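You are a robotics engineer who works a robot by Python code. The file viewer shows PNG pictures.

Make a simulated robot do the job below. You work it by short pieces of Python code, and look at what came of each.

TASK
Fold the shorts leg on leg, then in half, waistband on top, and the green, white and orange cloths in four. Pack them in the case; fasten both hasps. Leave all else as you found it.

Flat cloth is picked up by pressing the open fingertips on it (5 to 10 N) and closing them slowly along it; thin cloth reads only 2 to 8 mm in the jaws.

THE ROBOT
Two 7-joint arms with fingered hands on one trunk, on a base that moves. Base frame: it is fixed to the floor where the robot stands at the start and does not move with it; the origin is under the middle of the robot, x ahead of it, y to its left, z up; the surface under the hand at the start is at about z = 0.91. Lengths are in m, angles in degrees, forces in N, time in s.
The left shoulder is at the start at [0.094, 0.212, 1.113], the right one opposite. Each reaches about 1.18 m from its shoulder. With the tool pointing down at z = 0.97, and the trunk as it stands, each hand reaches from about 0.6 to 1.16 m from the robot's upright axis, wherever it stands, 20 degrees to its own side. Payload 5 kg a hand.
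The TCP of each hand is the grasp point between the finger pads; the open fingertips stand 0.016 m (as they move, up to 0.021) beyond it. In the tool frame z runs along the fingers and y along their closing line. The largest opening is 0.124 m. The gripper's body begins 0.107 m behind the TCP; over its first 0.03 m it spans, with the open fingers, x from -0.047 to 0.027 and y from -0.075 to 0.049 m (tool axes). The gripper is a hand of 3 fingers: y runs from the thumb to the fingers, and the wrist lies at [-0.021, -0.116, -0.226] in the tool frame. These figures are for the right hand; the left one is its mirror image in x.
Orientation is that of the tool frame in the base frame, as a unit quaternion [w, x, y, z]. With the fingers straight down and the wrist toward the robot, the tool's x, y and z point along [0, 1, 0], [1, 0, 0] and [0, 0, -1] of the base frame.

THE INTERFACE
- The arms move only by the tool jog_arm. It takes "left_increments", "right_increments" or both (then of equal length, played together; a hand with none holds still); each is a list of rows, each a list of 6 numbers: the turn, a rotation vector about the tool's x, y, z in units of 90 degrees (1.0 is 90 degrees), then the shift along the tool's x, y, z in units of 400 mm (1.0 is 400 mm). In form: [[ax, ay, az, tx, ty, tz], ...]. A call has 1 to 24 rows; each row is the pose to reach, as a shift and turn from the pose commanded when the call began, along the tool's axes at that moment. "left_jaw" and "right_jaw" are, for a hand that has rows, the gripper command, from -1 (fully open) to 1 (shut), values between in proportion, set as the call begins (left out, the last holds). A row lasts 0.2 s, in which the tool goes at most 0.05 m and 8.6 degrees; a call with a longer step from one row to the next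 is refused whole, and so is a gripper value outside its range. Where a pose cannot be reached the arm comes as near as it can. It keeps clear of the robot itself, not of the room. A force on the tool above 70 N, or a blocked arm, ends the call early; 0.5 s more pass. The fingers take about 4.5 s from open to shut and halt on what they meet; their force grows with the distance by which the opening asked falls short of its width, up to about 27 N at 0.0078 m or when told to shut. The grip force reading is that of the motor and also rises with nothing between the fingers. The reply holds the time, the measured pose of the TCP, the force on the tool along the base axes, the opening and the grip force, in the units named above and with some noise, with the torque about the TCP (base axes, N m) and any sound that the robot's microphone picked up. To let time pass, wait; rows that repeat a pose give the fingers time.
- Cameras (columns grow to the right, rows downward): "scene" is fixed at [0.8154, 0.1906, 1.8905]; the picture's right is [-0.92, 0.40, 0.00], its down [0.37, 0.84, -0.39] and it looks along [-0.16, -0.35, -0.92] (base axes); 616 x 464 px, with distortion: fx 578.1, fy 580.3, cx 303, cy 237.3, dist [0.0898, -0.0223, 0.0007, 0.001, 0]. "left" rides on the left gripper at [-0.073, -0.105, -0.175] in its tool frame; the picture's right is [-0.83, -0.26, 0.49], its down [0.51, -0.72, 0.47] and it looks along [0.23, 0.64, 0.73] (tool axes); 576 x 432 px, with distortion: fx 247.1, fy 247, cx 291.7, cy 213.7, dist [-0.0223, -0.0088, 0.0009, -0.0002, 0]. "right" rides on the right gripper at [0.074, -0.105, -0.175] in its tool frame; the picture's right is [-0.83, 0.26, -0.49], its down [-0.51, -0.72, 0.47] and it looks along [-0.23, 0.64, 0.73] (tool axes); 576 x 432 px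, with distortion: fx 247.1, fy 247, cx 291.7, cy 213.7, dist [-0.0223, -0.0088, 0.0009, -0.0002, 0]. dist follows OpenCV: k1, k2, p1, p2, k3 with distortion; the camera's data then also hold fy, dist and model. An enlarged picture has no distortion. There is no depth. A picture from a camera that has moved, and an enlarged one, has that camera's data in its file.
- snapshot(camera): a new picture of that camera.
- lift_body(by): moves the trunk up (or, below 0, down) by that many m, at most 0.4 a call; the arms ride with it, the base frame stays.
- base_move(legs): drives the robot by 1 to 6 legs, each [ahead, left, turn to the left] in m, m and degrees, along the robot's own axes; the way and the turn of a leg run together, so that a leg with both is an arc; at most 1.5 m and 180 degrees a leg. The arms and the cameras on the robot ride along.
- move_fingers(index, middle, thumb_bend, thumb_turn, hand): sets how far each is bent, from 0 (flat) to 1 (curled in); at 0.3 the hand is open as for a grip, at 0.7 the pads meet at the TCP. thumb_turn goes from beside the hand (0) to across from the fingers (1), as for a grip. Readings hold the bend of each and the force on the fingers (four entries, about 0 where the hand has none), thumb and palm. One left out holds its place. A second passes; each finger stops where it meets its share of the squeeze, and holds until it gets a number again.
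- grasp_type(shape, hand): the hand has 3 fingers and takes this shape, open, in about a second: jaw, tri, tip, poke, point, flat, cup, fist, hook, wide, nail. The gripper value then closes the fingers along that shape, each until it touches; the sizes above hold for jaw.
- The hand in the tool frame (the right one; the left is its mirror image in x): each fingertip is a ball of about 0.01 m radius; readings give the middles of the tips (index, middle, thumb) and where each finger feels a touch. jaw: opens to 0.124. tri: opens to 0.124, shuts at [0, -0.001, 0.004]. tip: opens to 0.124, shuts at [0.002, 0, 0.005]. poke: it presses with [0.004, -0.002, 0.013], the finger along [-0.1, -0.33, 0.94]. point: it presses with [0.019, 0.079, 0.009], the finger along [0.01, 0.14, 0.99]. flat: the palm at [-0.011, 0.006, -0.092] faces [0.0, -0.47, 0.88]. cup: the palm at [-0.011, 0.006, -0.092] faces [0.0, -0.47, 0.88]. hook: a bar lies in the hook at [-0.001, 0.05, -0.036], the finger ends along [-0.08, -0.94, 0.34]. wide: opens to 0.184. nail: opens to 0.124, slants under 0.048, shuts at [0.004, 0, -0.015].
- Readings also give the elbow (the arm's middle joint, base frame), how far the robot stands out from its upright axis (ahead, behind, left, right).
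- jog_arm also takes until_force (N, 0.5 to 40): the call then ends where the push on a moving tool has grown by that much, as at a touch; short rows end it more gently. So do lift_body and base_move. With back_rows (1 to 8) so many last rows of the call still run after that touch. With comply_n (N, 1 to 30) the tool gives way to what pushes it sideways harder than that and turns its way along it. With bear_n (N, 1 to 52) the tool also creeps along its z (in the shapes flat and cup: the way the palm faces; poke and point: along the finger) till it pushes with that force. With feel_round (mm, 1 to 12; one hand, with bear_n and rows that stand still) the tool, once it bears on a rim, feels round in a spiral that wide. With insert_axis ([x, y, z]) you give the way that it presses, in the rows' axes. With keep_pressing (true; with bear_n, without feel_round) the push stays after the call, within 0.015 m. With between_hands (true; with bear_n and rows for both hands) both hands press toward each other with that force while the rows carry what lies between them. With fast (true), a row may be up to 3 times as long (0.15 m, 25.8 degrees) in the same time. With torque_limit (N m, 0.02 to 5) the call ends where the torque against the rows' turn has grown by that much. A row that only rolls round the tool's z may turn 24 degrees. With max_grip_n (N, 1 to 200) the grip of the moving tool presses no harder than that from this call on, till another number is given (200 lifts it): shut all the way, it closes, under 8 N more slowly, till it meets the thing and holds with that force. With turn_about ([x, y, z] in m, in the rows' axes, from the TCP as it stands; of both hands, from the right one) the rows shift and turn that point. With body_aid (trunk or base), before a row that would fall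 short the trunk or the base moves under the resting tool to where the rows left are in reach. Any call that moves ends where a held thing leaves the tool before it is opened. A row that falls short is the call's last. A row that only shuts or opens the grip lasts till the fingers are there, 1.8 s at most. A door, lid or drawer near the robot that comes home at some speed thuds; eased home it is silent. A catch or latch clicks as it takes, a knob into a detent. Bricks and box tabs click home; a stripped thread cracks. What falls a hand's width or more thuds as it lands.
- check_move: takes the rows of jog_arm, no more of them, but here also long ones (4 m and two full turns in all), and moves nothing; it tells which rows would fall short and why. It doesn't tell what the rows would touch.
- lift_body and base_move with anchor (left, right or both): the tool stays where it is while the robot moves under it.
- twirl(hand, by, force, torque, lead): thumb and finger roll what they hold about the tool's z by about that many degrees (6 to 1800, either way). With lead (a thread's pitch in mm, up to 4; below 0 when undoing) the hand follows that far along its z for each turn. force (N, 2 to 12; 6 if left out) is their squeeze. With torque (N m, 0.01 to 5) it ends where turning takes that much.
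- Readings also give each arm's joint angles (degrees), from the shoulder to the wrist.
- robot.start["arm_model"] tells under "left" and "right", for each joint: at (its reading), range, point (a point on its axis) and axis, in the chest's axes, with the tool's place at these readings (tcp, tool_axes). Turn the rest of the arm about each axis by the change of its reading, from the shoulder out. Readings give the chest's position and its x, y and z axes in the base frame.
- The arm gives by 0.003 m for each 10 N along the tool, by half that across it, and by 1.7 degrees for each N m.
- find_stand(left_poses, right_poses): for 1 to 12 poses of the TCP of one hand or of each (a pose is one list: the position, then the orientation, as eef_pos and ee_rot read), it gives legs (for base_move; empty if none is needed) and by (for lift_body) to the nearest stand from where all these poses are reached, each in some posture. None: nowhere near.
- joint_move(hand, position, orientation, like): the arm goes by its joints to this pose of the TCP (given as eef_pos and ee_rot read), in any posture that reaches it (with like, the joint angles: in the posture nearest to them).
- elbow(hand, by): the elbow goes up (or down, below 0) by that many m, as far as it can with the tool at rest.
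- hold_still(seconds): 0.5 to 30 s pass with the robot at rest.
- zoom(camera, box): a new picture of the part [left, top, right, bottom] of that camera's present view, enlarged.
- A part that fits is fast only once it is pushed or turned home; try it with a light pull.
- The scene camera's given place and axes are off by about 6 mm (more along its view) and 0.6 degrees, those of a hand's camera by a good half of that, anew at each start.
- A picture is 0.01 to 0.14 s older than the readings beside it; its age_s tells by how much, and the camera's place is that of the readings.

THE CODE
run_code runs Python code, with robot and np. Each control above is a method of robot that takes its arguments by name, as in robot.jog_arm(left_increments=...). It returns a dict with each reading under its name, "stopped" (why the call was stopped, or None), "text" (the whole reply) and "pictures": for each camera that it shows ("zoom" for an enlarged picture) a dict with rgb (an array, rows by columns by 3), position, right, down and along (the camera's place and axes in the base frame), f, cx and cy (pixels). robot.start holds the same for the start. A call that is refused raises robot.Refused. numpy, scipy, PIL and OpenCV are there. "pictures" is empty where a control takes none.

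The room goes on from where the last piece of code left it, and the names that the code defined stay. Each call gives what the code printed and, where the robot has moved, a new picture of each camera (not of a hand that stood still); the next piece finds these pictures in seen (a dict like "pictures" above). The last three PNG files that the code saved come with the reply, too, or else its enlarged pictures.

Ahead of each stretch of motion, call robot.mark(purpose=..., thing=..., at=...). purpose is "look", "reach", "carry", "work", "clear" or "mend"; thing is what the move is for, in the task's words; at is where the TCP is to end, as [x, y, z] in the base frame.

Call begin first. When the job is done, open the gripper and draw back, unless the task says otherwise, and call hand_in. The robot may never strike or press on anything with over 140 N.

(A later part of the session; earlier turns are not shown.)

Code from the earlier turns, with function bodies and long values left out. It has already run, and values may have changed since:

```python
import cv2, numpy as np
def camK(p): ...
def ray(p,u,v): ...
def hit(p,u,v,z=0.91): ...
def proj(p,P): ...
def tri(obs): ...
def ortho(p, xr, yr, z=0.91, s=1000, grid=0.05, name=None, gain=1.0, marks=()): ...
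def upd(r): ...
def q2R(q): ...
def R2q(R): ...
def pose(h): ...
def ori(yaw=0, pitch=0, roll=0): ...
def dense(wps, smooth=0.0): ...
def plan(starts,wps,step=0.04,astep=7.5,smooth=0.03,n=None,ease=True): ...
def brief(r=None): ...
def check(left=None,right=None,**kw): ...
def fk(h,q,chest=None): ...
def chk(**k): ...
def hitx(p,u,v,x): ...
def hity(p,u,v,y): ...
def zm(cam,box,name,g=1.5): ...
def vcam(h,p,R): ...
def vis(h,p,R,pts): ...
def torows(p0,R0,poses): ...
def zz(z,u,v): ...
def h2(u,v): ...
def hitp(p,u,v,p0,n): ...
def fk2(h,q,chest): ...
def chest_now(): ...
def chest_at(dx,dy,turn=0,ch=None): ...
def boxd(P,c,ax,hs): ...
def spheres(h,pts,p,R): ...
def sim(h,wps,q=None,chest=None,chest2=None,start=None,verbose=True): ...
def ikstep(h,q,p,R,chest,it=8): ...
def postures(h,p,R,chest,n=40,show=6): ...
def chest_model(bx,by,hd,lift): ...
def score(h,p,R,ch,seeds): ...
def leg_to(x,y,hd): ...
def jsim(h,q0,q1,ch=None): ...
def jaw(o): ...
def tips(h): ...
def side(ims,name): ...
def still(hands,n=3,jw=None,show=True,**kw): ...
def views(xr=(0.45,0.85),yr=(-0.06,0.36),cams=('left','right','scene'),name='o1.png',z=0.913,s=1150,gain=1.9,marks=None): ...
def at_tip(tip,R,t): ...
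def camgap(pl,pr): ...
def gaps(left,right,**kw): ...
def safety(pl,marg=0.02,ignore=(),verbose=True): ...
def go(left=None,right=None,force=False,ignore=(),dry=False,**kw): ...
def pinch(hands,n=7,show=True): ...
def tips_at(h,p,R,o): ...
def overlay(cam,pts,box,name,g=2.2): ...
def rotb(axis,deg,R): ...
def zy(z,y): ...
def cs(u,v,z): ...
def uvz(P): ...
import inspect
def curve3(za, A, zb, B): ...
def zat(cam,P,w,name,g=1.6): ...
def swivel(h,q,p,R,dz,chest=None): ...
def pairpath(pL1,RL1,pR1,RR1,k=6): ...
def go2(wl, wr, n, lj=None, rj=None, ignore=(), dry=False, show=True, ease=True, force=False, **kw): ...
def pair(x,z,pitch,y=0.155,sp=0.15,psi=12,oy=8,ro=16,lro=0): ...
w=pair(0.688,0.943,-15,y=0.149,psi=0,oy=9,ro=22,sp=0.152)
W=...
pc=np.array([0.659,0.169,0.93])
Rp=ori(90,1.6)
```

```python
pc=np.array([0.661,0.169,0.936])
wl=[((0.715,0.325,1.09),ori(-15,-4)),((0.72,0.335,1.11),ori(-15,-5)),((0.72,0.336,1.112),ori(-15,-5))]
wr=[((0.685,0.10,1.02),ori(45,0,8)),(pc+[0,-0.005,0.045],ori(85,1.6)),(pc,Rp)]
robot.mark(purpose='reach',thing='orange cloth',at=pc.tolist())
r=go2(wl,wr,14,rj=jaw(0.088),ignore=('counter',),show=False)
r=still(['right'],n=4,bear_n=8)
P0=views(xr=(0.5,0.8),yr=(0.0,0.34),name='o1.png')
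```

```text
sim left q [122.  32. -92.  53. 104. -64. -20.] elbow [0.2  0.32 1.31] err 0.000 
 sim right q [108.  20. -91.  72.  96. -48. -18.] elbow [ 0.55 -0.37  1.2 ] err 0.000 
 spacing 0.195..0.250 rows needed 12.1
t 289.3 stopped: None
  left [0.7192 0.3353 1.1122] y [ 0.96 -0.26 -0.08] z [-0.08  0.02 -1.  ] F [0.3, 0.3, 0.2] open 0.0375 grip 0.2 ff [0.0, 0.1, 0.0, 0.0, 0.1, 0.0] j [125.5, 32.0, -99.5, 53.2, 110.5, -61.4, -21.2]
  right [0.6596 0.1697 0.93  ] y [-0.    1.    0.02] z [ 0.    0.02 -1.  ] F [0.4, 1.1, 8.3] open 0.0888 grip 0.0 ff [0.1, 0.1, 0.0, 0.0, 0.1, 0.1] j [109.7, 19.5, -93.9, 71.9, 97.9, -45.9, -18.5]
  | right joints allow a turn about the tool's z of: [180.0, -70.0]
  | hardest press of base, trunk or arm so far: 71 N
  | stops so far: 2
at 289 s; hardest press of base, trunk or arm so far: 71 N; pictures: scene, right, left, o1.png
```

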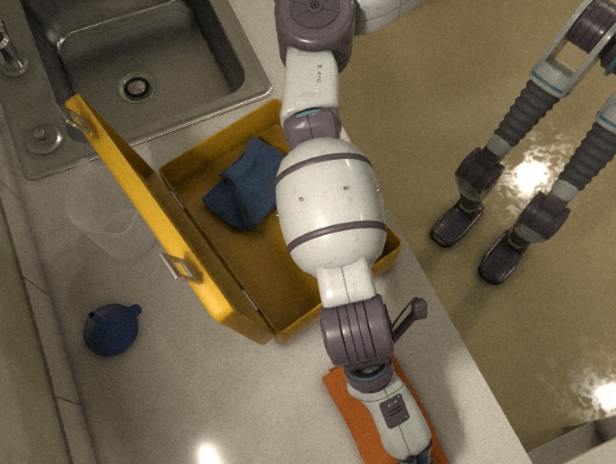

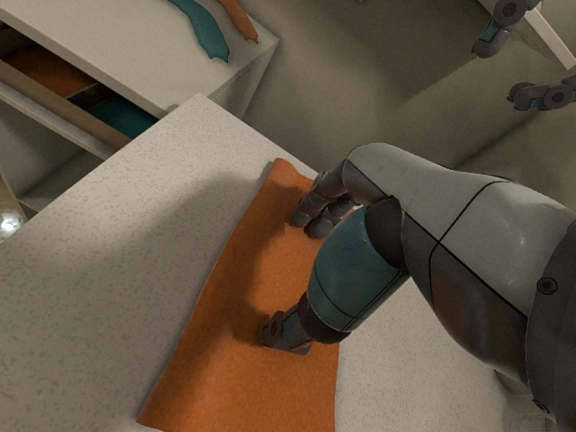

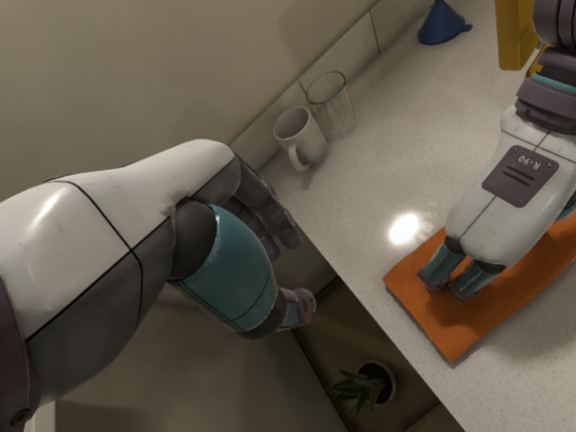

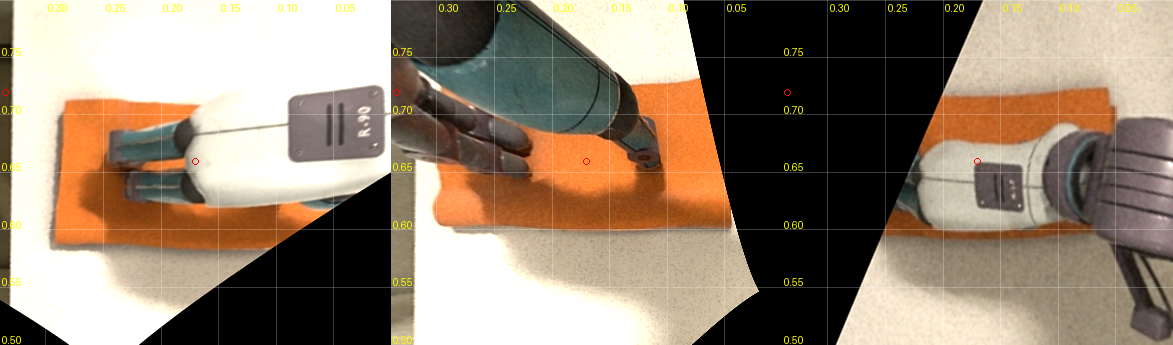

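```python
robot.mark(purpose='work',thing='orange cloth',at=[0.66,0.169,0.93])
r=still(['right'],n=3,jw=jaw(0.045),bear_n=8)
P1=views(xr=(0.5,0.8),yr=(0.0,0.34),name='o1.png')
Zr=zm('right',[120,140,400,432],'z1.png',1.6);Zl=zm('left',[370,200,576,380],'z2.png',1.6)
```

```text
t 291.4 stopped: None
  left [0.719  0.3358 1.113 ] y [ 0.96 -0.26 -0.08] z [-0.08  0.02 -1.  ] F [0.1, 0.3, 0.1] open 0.0375 grip 0.0 ff [0.0, 0.0, 0.0, 0.0, 0.0, 0.0] j [125.5, 32.0, -99.5, 53.2, 110.5, -61.4, -21.2]
  right [0.6591 0.1709 0.9292] y [-0.    1.    0.03] z [ 0.    0.03 -1.  ] F [-0.3, 1.9, 10.0] open 0.0243 grip 2.0 ff [0.0, 0.0, 0.1, 0.1, 0.1, 0.0] j [109.5, 19.6, -93.7, 71.9, 98.0, -45.5, -18.7]
  | right joints allow a turn about the tool's z of: [180.0, -70.0]
  | hardest press of base, trunk or arm so far: 71 N
  | stops so far: 2
at 291 s; hardest press of base, trunk or arm so far: 71 N; pictures: scene, right, o1.png, z1.png, z2.png
```

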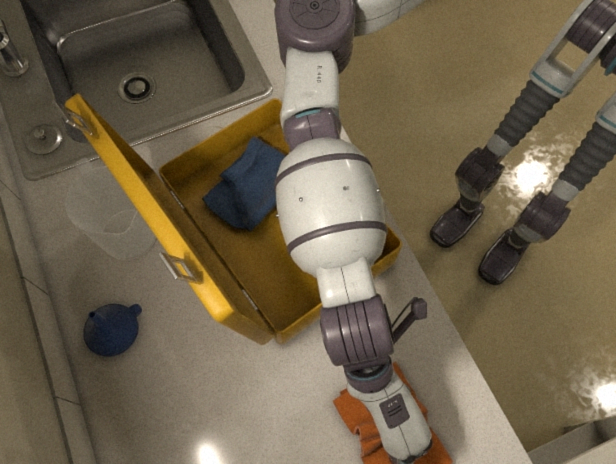

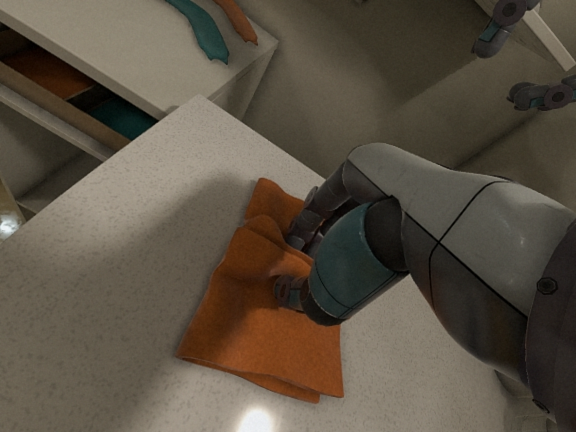

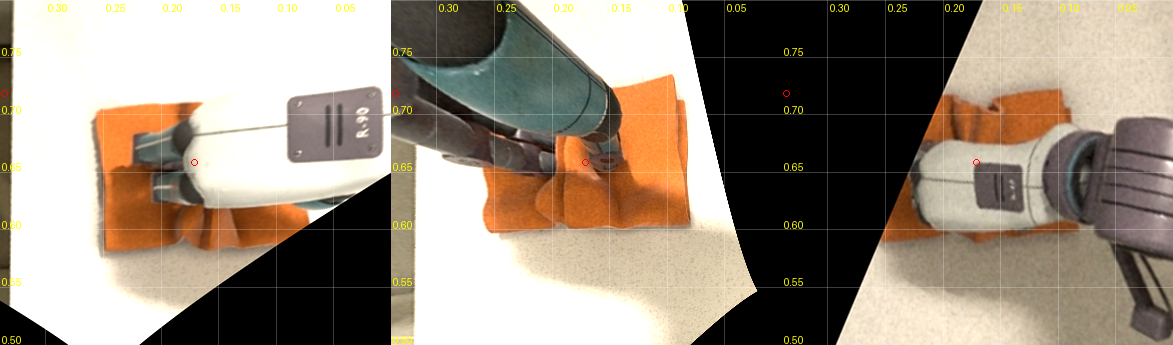

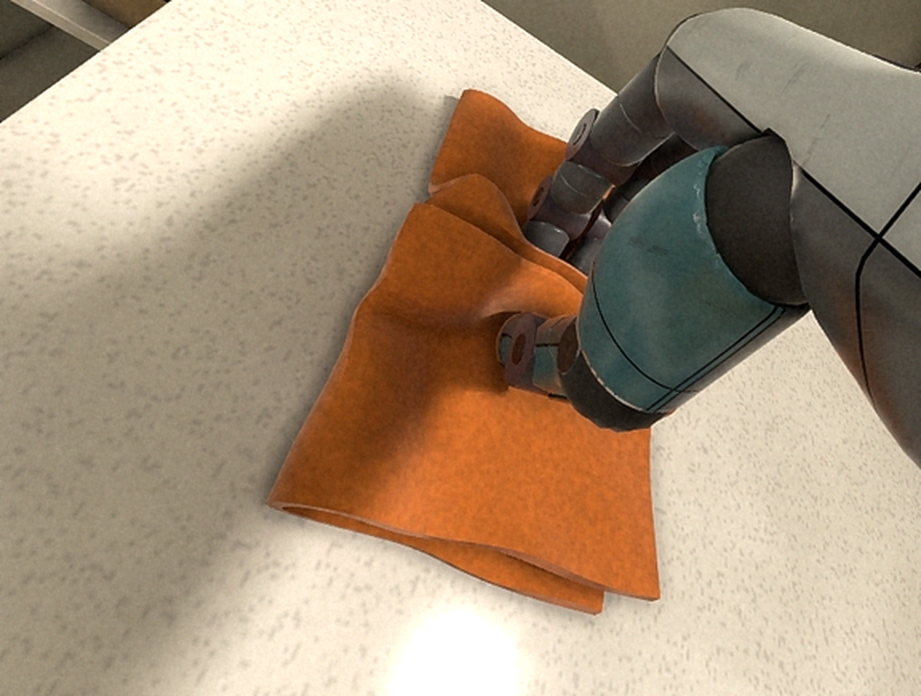

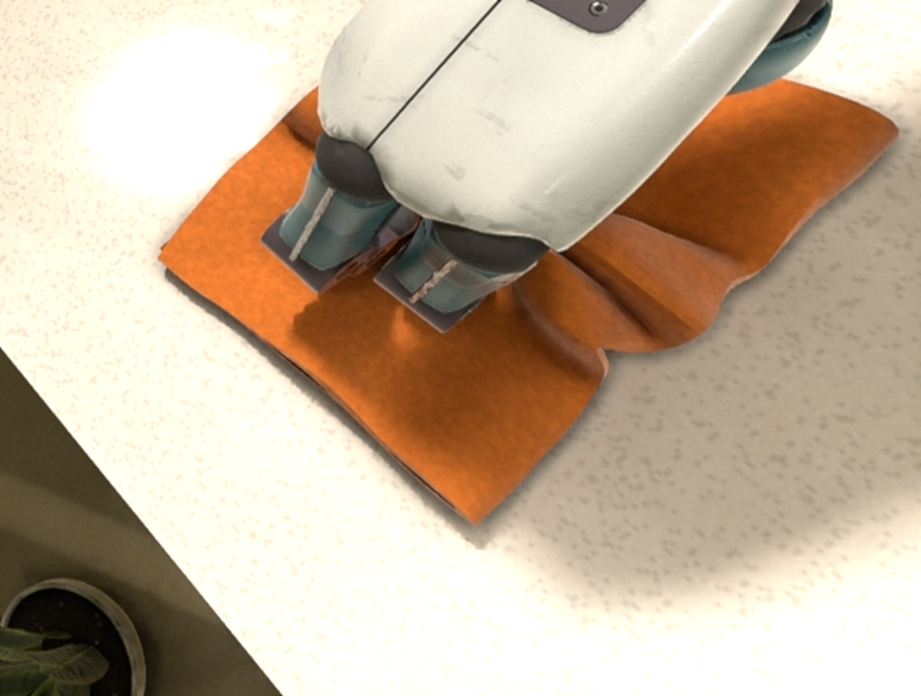

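```python
robot.mark(purpose='mend',thing='orange cloth',at=[0.66,0.169,0.93])
r=still(['right'],n=3,jw=jaw(0.088),bear_n=4)
P1=views(xr=(0.5,0.8),yr=(0.0,0.34),name='o1.png')
Zr=zm('right',[120,140,400,432],'z1.png',1.6)
```

```text
t 293.1 stopped: None
  left [0.7198 0.3358 1.1127] y [ 0.96 -0.26 -0.08] z [-0.08  0.02 -1.  ] F [0.0, 0.3, 0.2] open 0.0375 grip 0.0 ff [0.0, 0.0, 0.1, 0.0, 0.0, 0.0] j [125.5, 32.0, -99.4, 53.1, 110.5, -61.4, -21.2]
  right [0.6599 0.1694 0.9305] y [-0.    1.    0.02] z [ 0.    0.02 -1.  ] F [-0.1, -1.3, 7.0] open 0.0669 grip 4.9 ff [0.0, 0.0, 0.1, 0.1, 0.0, 0.1] j [109.7, 19.5, -93.7, 71.8, 97.9, -46.0, -18.5]
  | right joints allow a turn about the tool's z of: [180.0, -70.0]
  | hardest press of base, trunk or arm so far: 71 N
  | stops so far: 2
at 293 s; hardest press of base, trunk or arm so far: 71 N; pictures: scene, right, o1.png, z1.png
```

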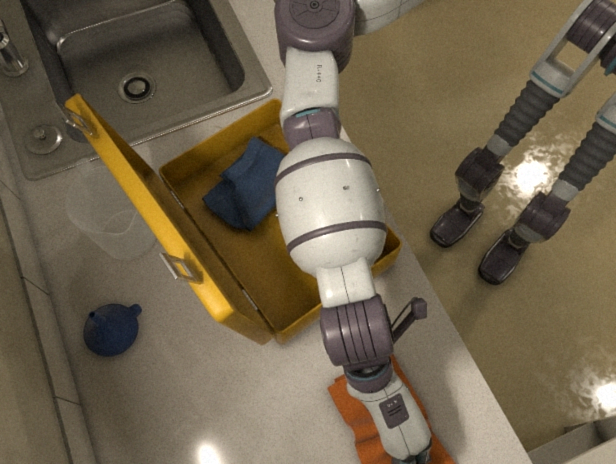

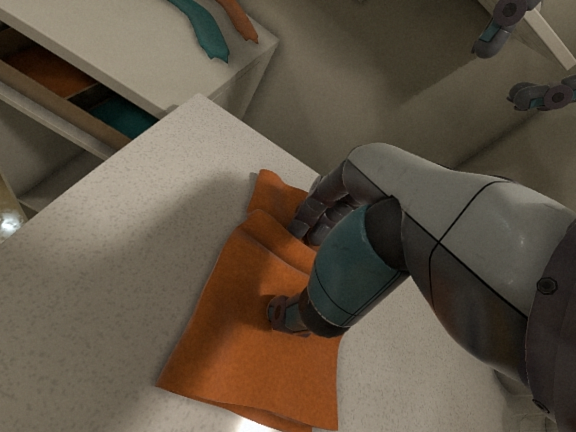

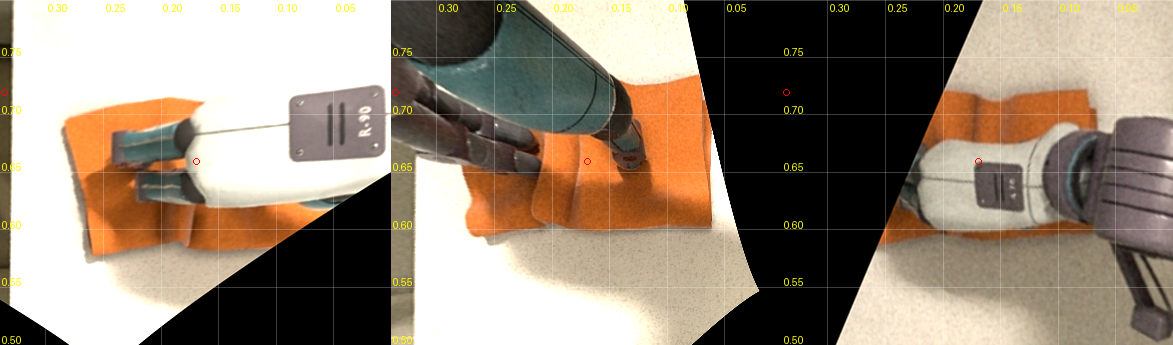

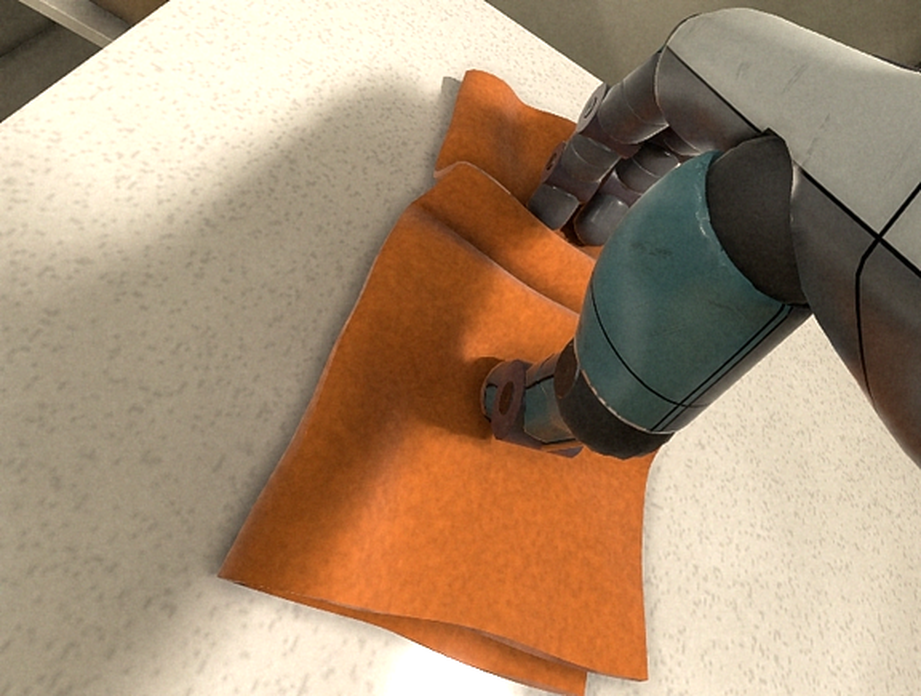

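```python
r=still(['right'],n=3,jw=jaw(0.11),bear_n=3)
P1=views(xr=(0.5,0.8),yr=(0.0,0.34),name='o1.png')
Zr=zm('right',[120,140,400,432],'z1.png',1.6)
```

```text
t 295.4 stopped: None
  left [0.7202 0.3362 1.1124] y [ 0.96 -0.26 -0.08] z [-0.08  0.02 -1.  ] F [0.0, 0.2, 0.3] open 0.0375 grip 0.0 ff [0.0, 0.1, 0.1, 0.0, 0.0, 0.0] j [125.5, 32.0, -99.4, 53.1, 110.5, -61.4, -21.2]
  right [0.6598 0.17   0.9312] y [-0.    1.    0.02] z [ 0.    0.02 -1.  ] F [0.8, 0.6, 2.5] open 0.1014 grip 1.2 ff [0.0, 0.0, 0.0, 0.0, 0.0, 0.0] j [109.7, 19.5, -93.6, 71.9, 97.9, -46.1, -18.6]
  | right joints allow a turn about the tool's z of: [180.0, -70.0]
  | hardest press of base, trunk or arm so far: 71 N
  | stops so far: 2
at 296 s; hardest press of base, trunk or arm so far: 71 N; pictures: scene, right, o1.png, z1.png
```

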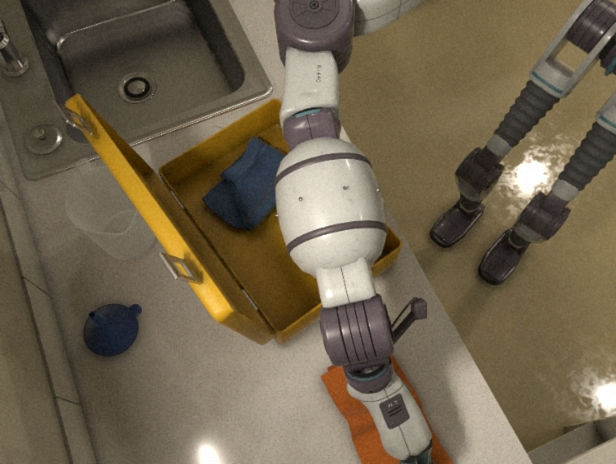

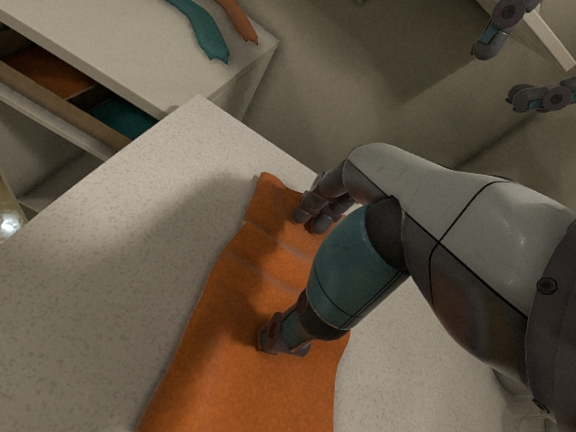

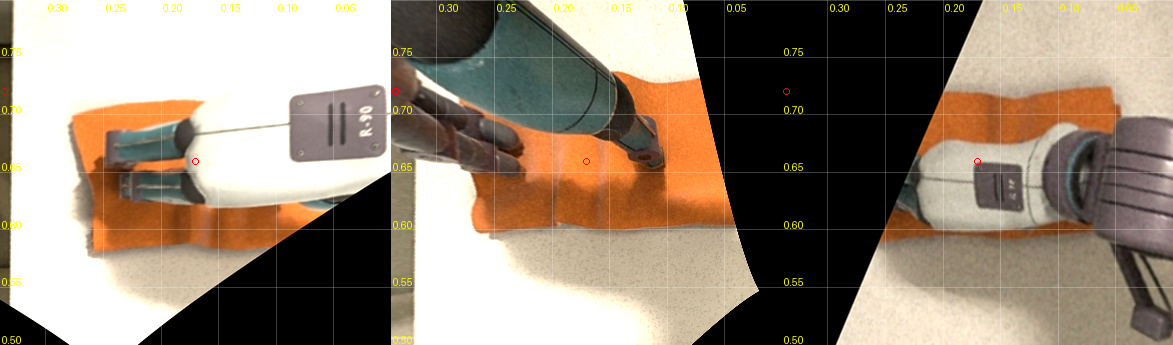

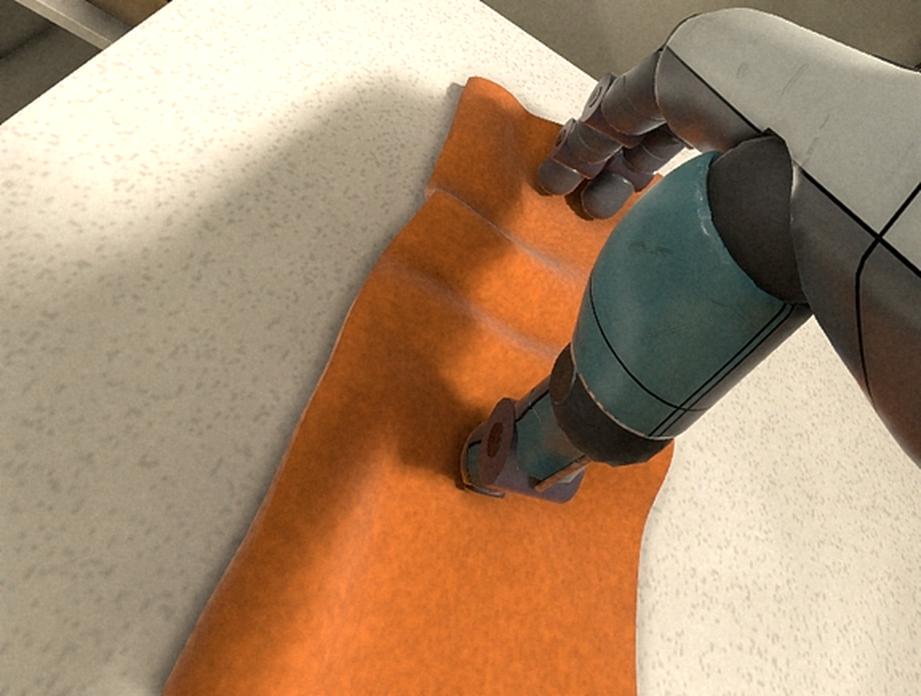

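```python
pn=pose('right')[0]
r=go(right=[((0.661,0.169,0.958),Rp)],n=2,show=False)
r=still(['right'],3,jaw(0.044))
P1=views(xr=(0.5,0.8),yr=(0.0,0.34),name='o1.png')
Zr=zm('right',[120,140,400,432],'z1.png',1.6);Zl=zm('left',[370,200,576,380],'z2.png',1.3)
```

```text
sim right q [111.  20. -92.  73.  98. -48. -18.] elbow [ 0.55 -0.37  1.22] err 0.000 
t 298.8 stopped: None
  left [0.7201 0.3361 1.1119] y [ 0.96 -0.26 -0.08] z [-0.08  0.02 -1.  ] F [0.0, 0.3, 0.3] open 0.0375 grip 0.1 ff [0.1, 0.0, 0.1, 0.0, 0.0, 0.0] j [125.5, 32.0, -99.4, 53.1, 110.5, -61.4, -21.2]
  right [0.6615 0.1682 0.9559] y [-0.    1.    0.03] z [-0.    0.03 -1.  ] F [-0.4, 0.3, -0.7] open 0.0441 grip 0.2 ff [0.0, 0.0, 0.1, 0.0, 0.1, 0.1] j [110.6, 20.3, -92.1, 72.8, 98.4, -47.4, -18.3]
  | right joints allow a turn about the tool's z of: [180.0, -70.0]
  | hardest press of base, trunk or arm so far: 71 N
  | stops so far: 2
at 299 s; hardest press of base, trunk or arm so far: 71 N; pictures: scene, right, o1.png, z1.png, z2.png
```

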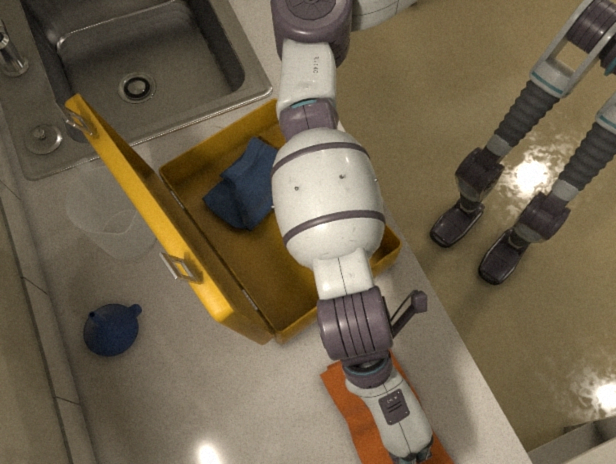

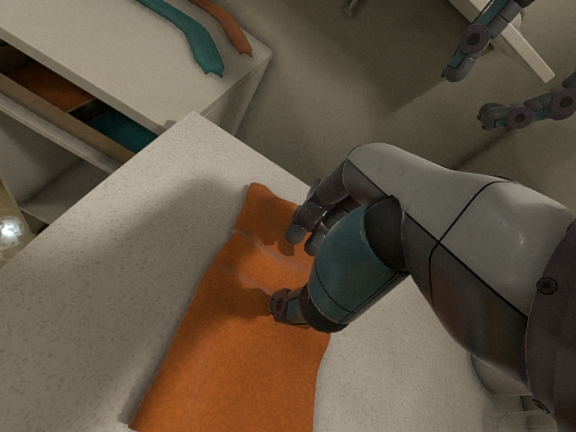

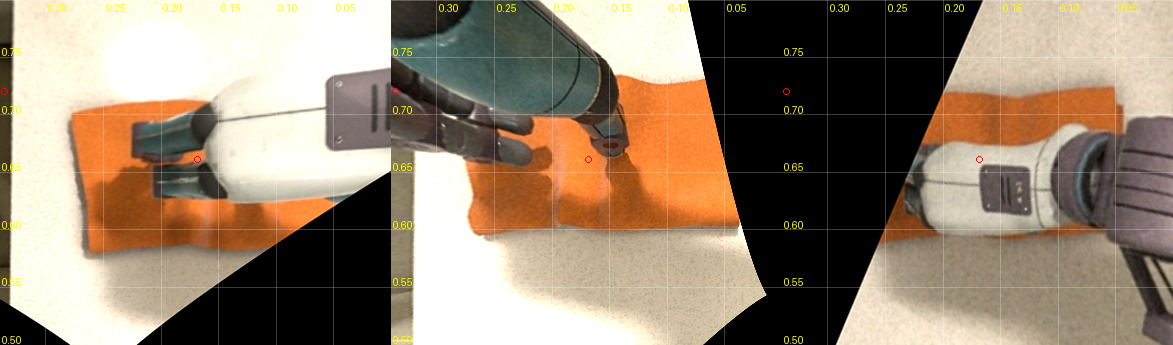

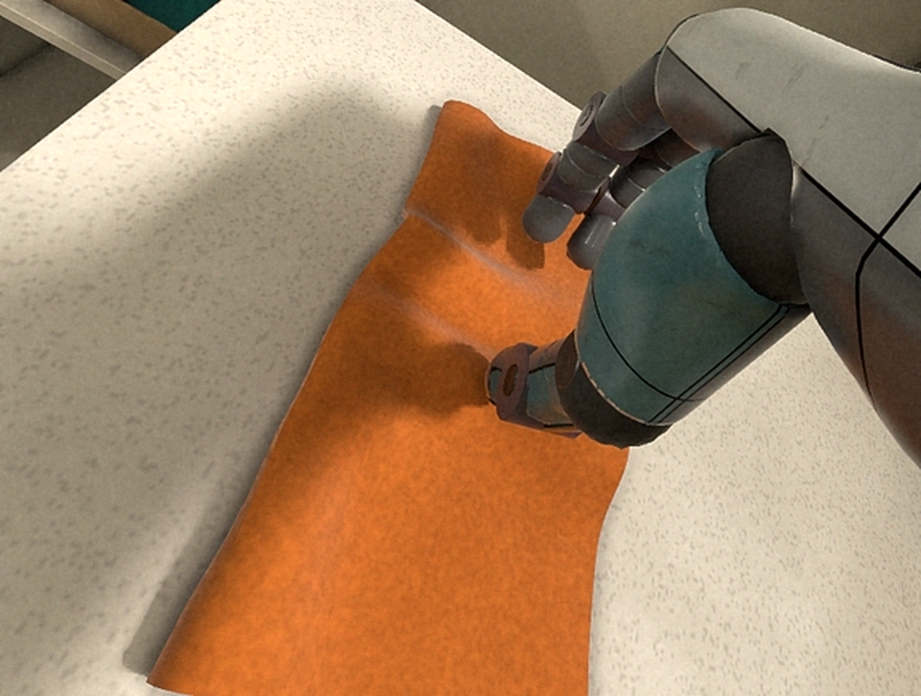

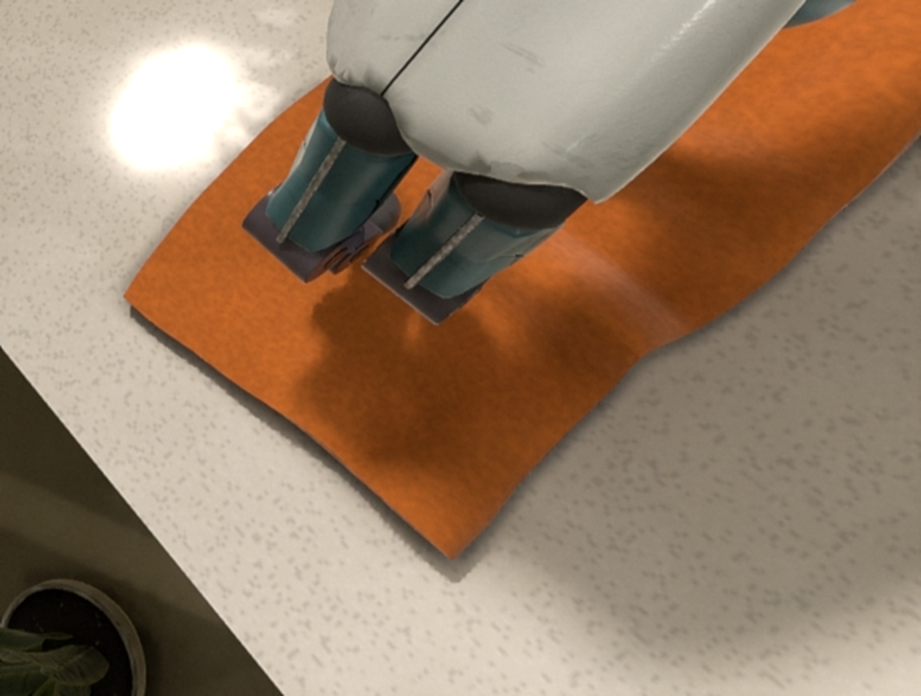

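```python
robot.mark(purpose='work',thing='orange cloth',at=[0.661,0.163,0.93])
r=go(right=[((0.661,0.163,0.933),Rp)],n=3,show=False,ignore=('counter',))
r=pinch(['right'],7)
P1=views(xr=(0.5,0.8),yr=(0.0,0.34),name='o1.png')
Zr=zm('right',[120,140,400,432],'z1.png',1.6);Zs=zm('scene',[310,350,462,464],'z2.png',1.3)
```

```text
sim right q [109.  21. -92.  73.  96. -47. -18.] elbow [ 0.55 -0.38  1.2 ] err 0.000 
 pinch right ([0.6603, 0.1634, 0.9305], [0.0, 0.0, 6.6]) -> [0.6612, 0.1632, 0.9314] [0.5, -0.6, 7.8] open 0.0 grip 27.5
at 304 s; hardest press of base, trunk or arm so far: 71 N; pictures: scene, right, o1.png, z1.png, z2.png
```

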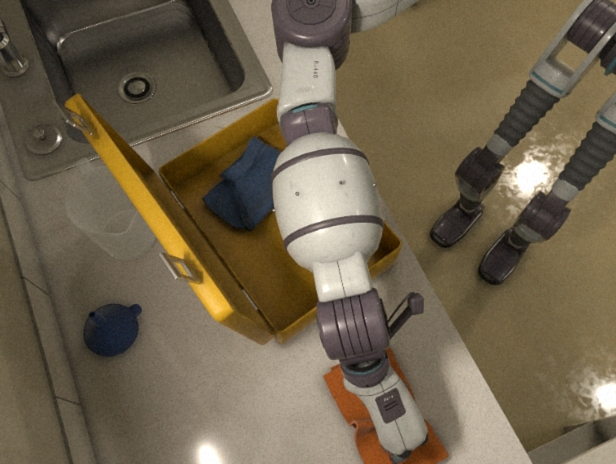

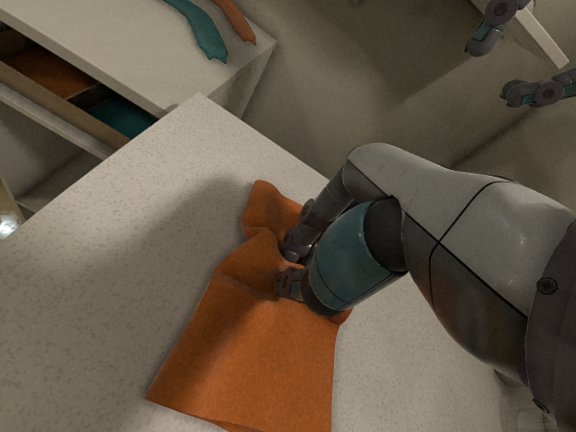

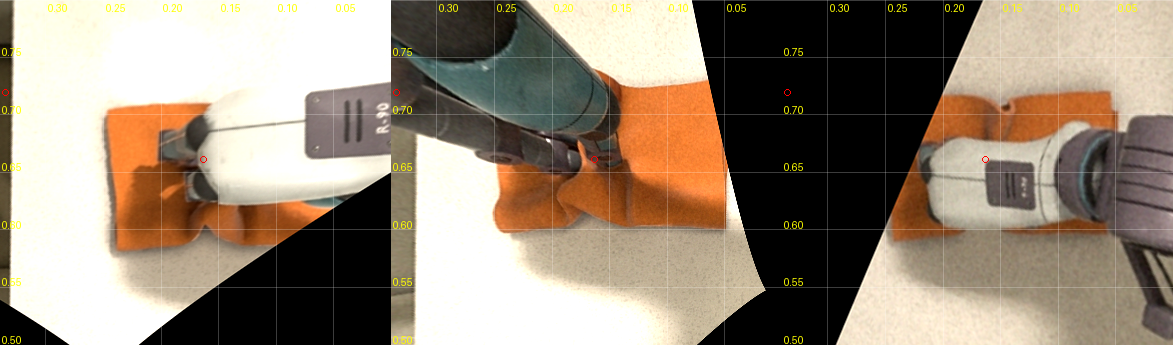

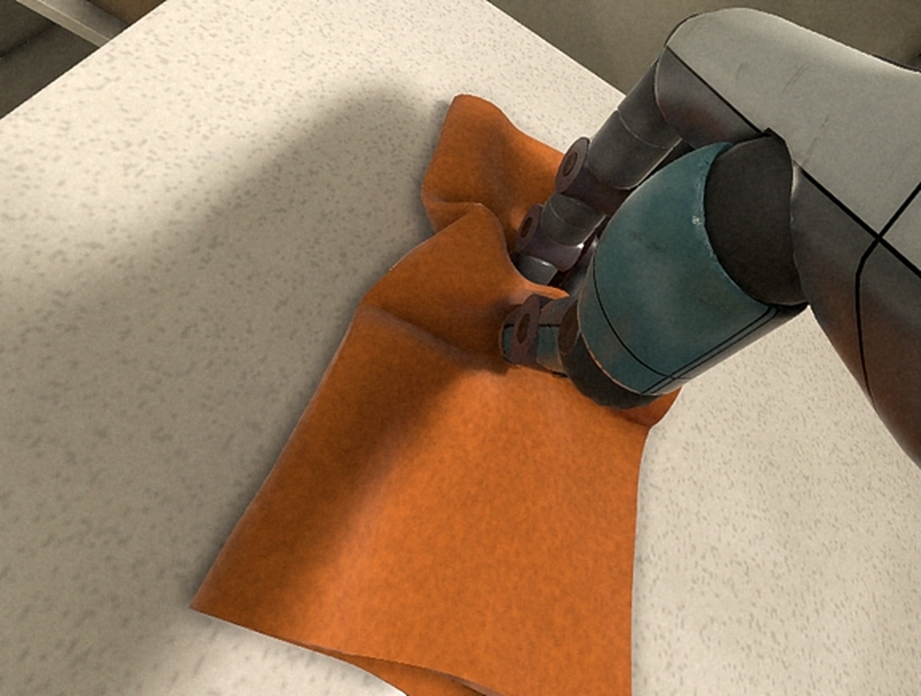

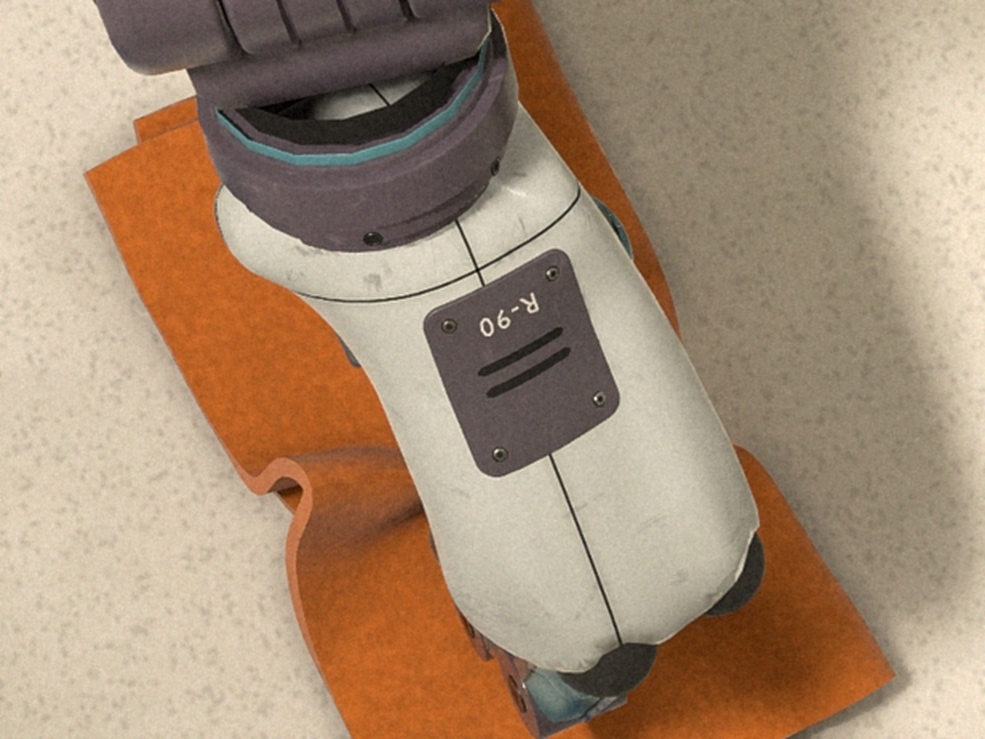

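```python
r=go(right=[((0.661,0.163,0.975),Rp)],step=0.015,show=False)
P1=views(xr=(0.5,0.8),yr=(0.0,0.34),name='o1.png')
Zr=zm('right',[120,160,400,432],'z1.png',1.6);Zs=zm('scene',[310,350,462,464],'z2.png',1.3)
```

```text
sim right q [111.  21. -91.  74.  98. -49. -17.] elbow [ 0.55 -0.38  1.23] err 0.000
at 306 s; hardest press of base, trunk or arm so far: 71 N; pictures: scene, right, o1.png, z1.png, z2.png
```

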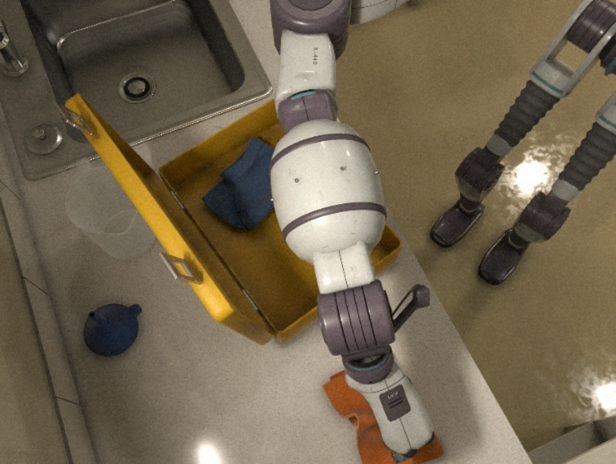

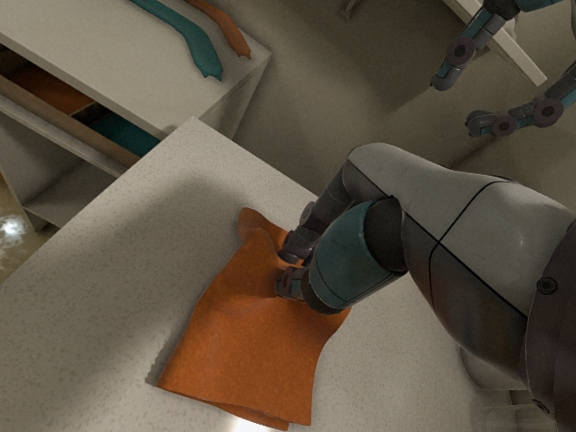

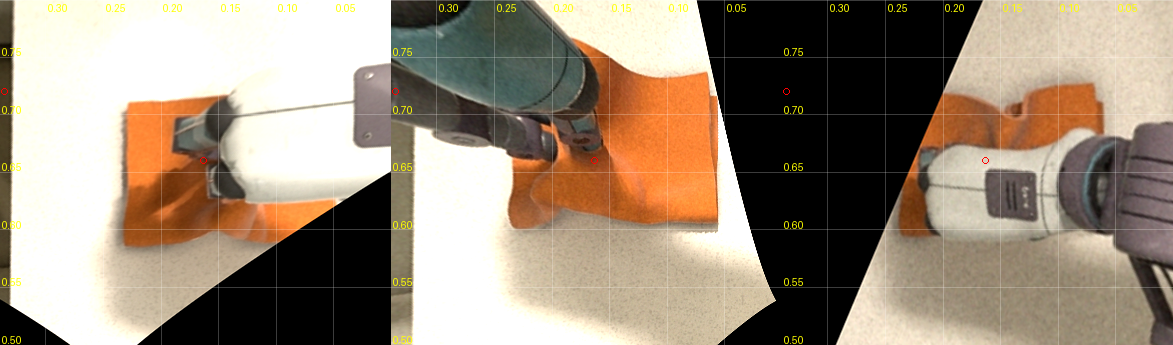

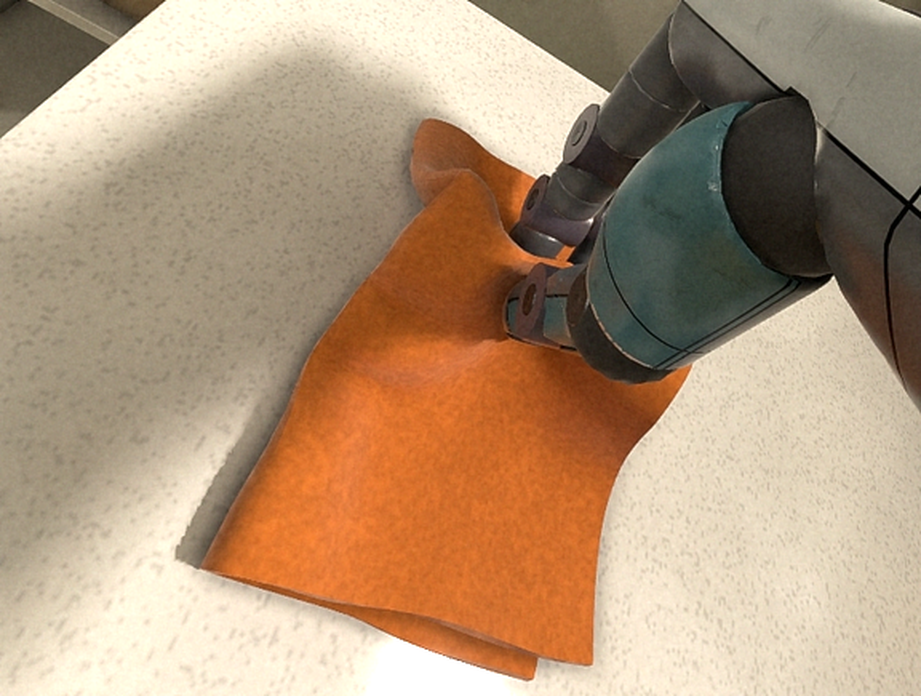

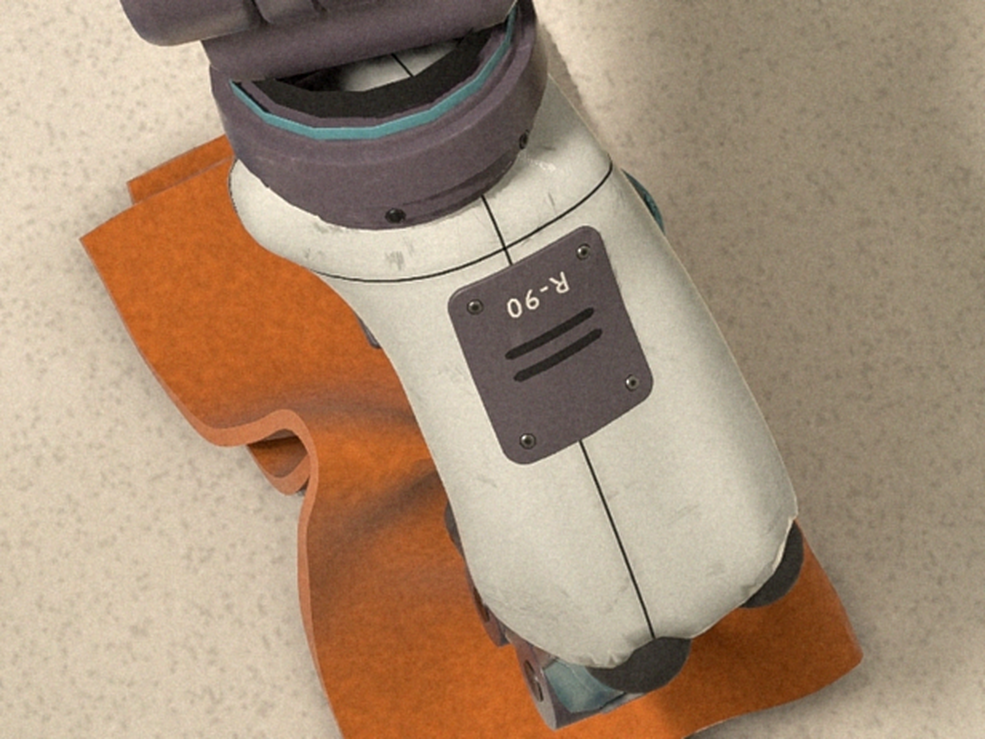

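```python
r=go(right=[((0.661,0.163,1.005),Rp)],step=0.015,show=False)
Zr=zm('right',[120,160,400,432],'z1.png',1.6);Zs=zm('scene',[310,350,462,464],'z2.png',1.3);Zl=zm('left',[370,200,576,380],'z3.png',1.3)
```

```text
sim right q [113.  21. -91.  74.  99. -51. -17.] elbow [ 0.55 -0.38  1.24] err 0.000
at 307 s; hardest press of base, trunk or arm so far: 71 N; pictures: scene, right, z1.png, z2.png, z3.png
```

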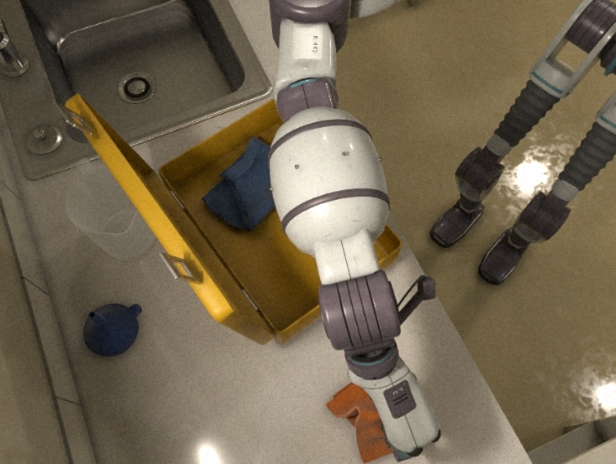

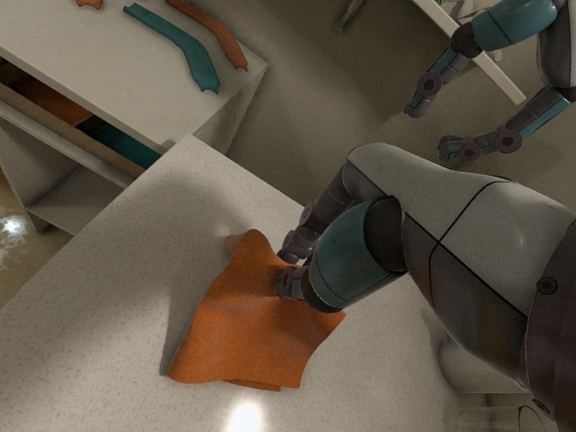

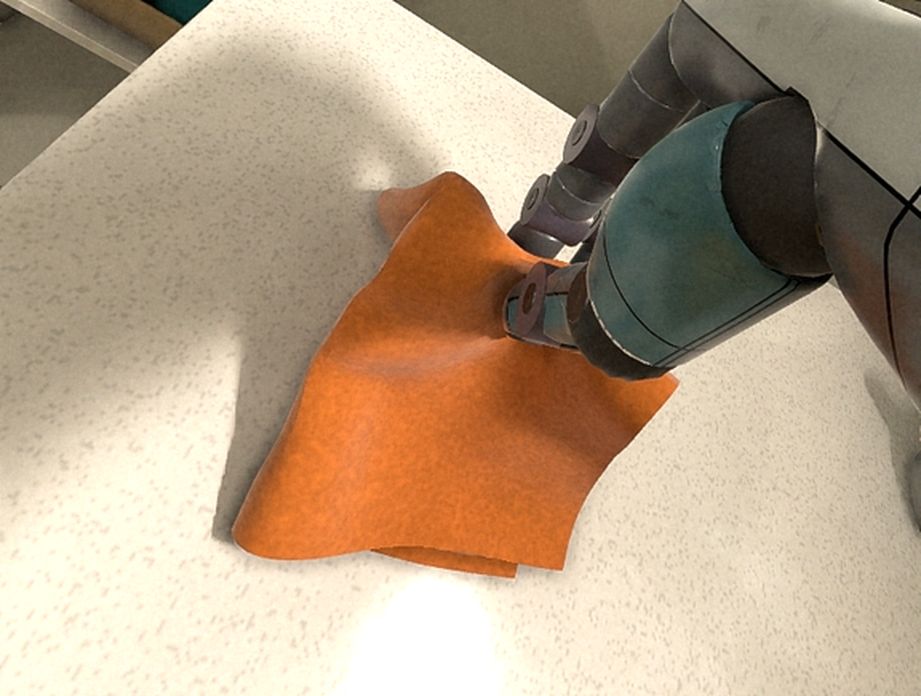

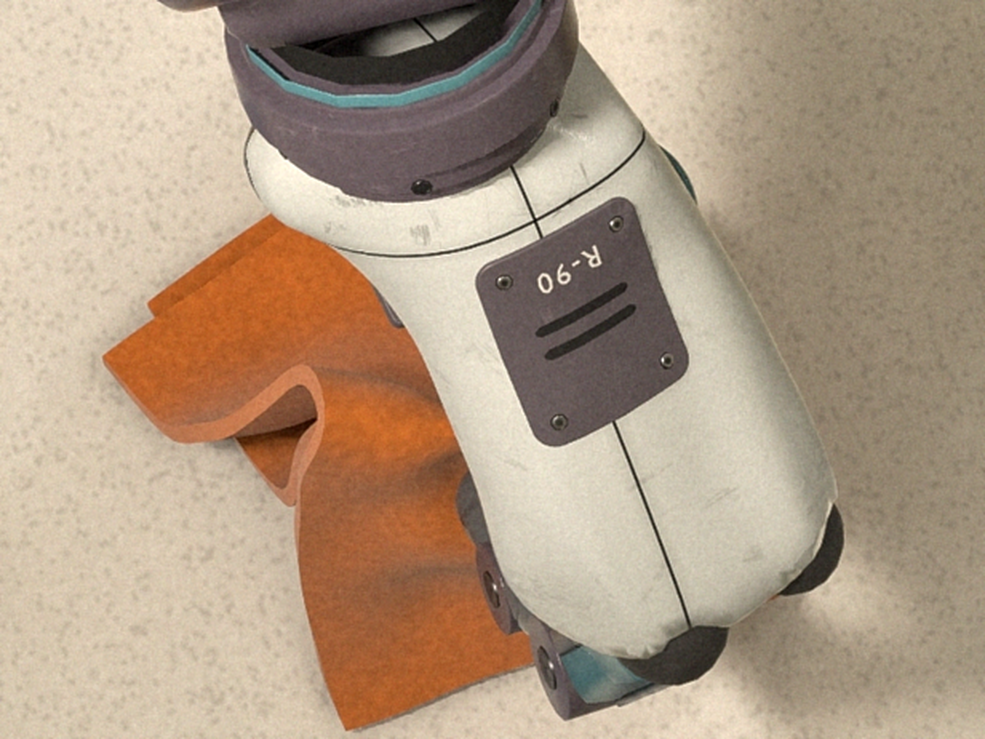

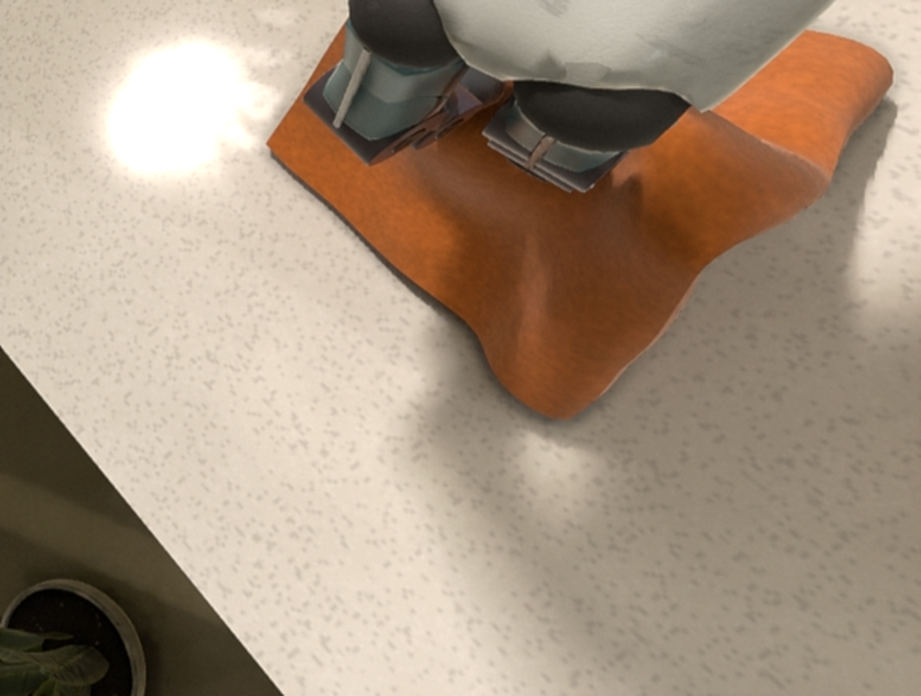

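```python
robot.mark(purpose='mend',thing='orange cloth',at=[0.661,0.163,0.932])
r=go(right=[((0.661,0.165,0.934),Rp)],step=0.015,show=False,ignore=('counter',))
P1=views(xr=(0.5,0.8),yr=(0.0,0.34),name='o1.png')
Zs=zm('scene',[310,350,462,464],'z2.png',1.3)
```

```text
sim right q [108.  20. -91.  73.  96. -47. -18.] elbow [ 0.55 -0.38  1.2 ] err 0.000
at 308 s; hardest press of base, trunk or arm so far: 71 N; pictures: scene, right, o1.png, z2.png
```

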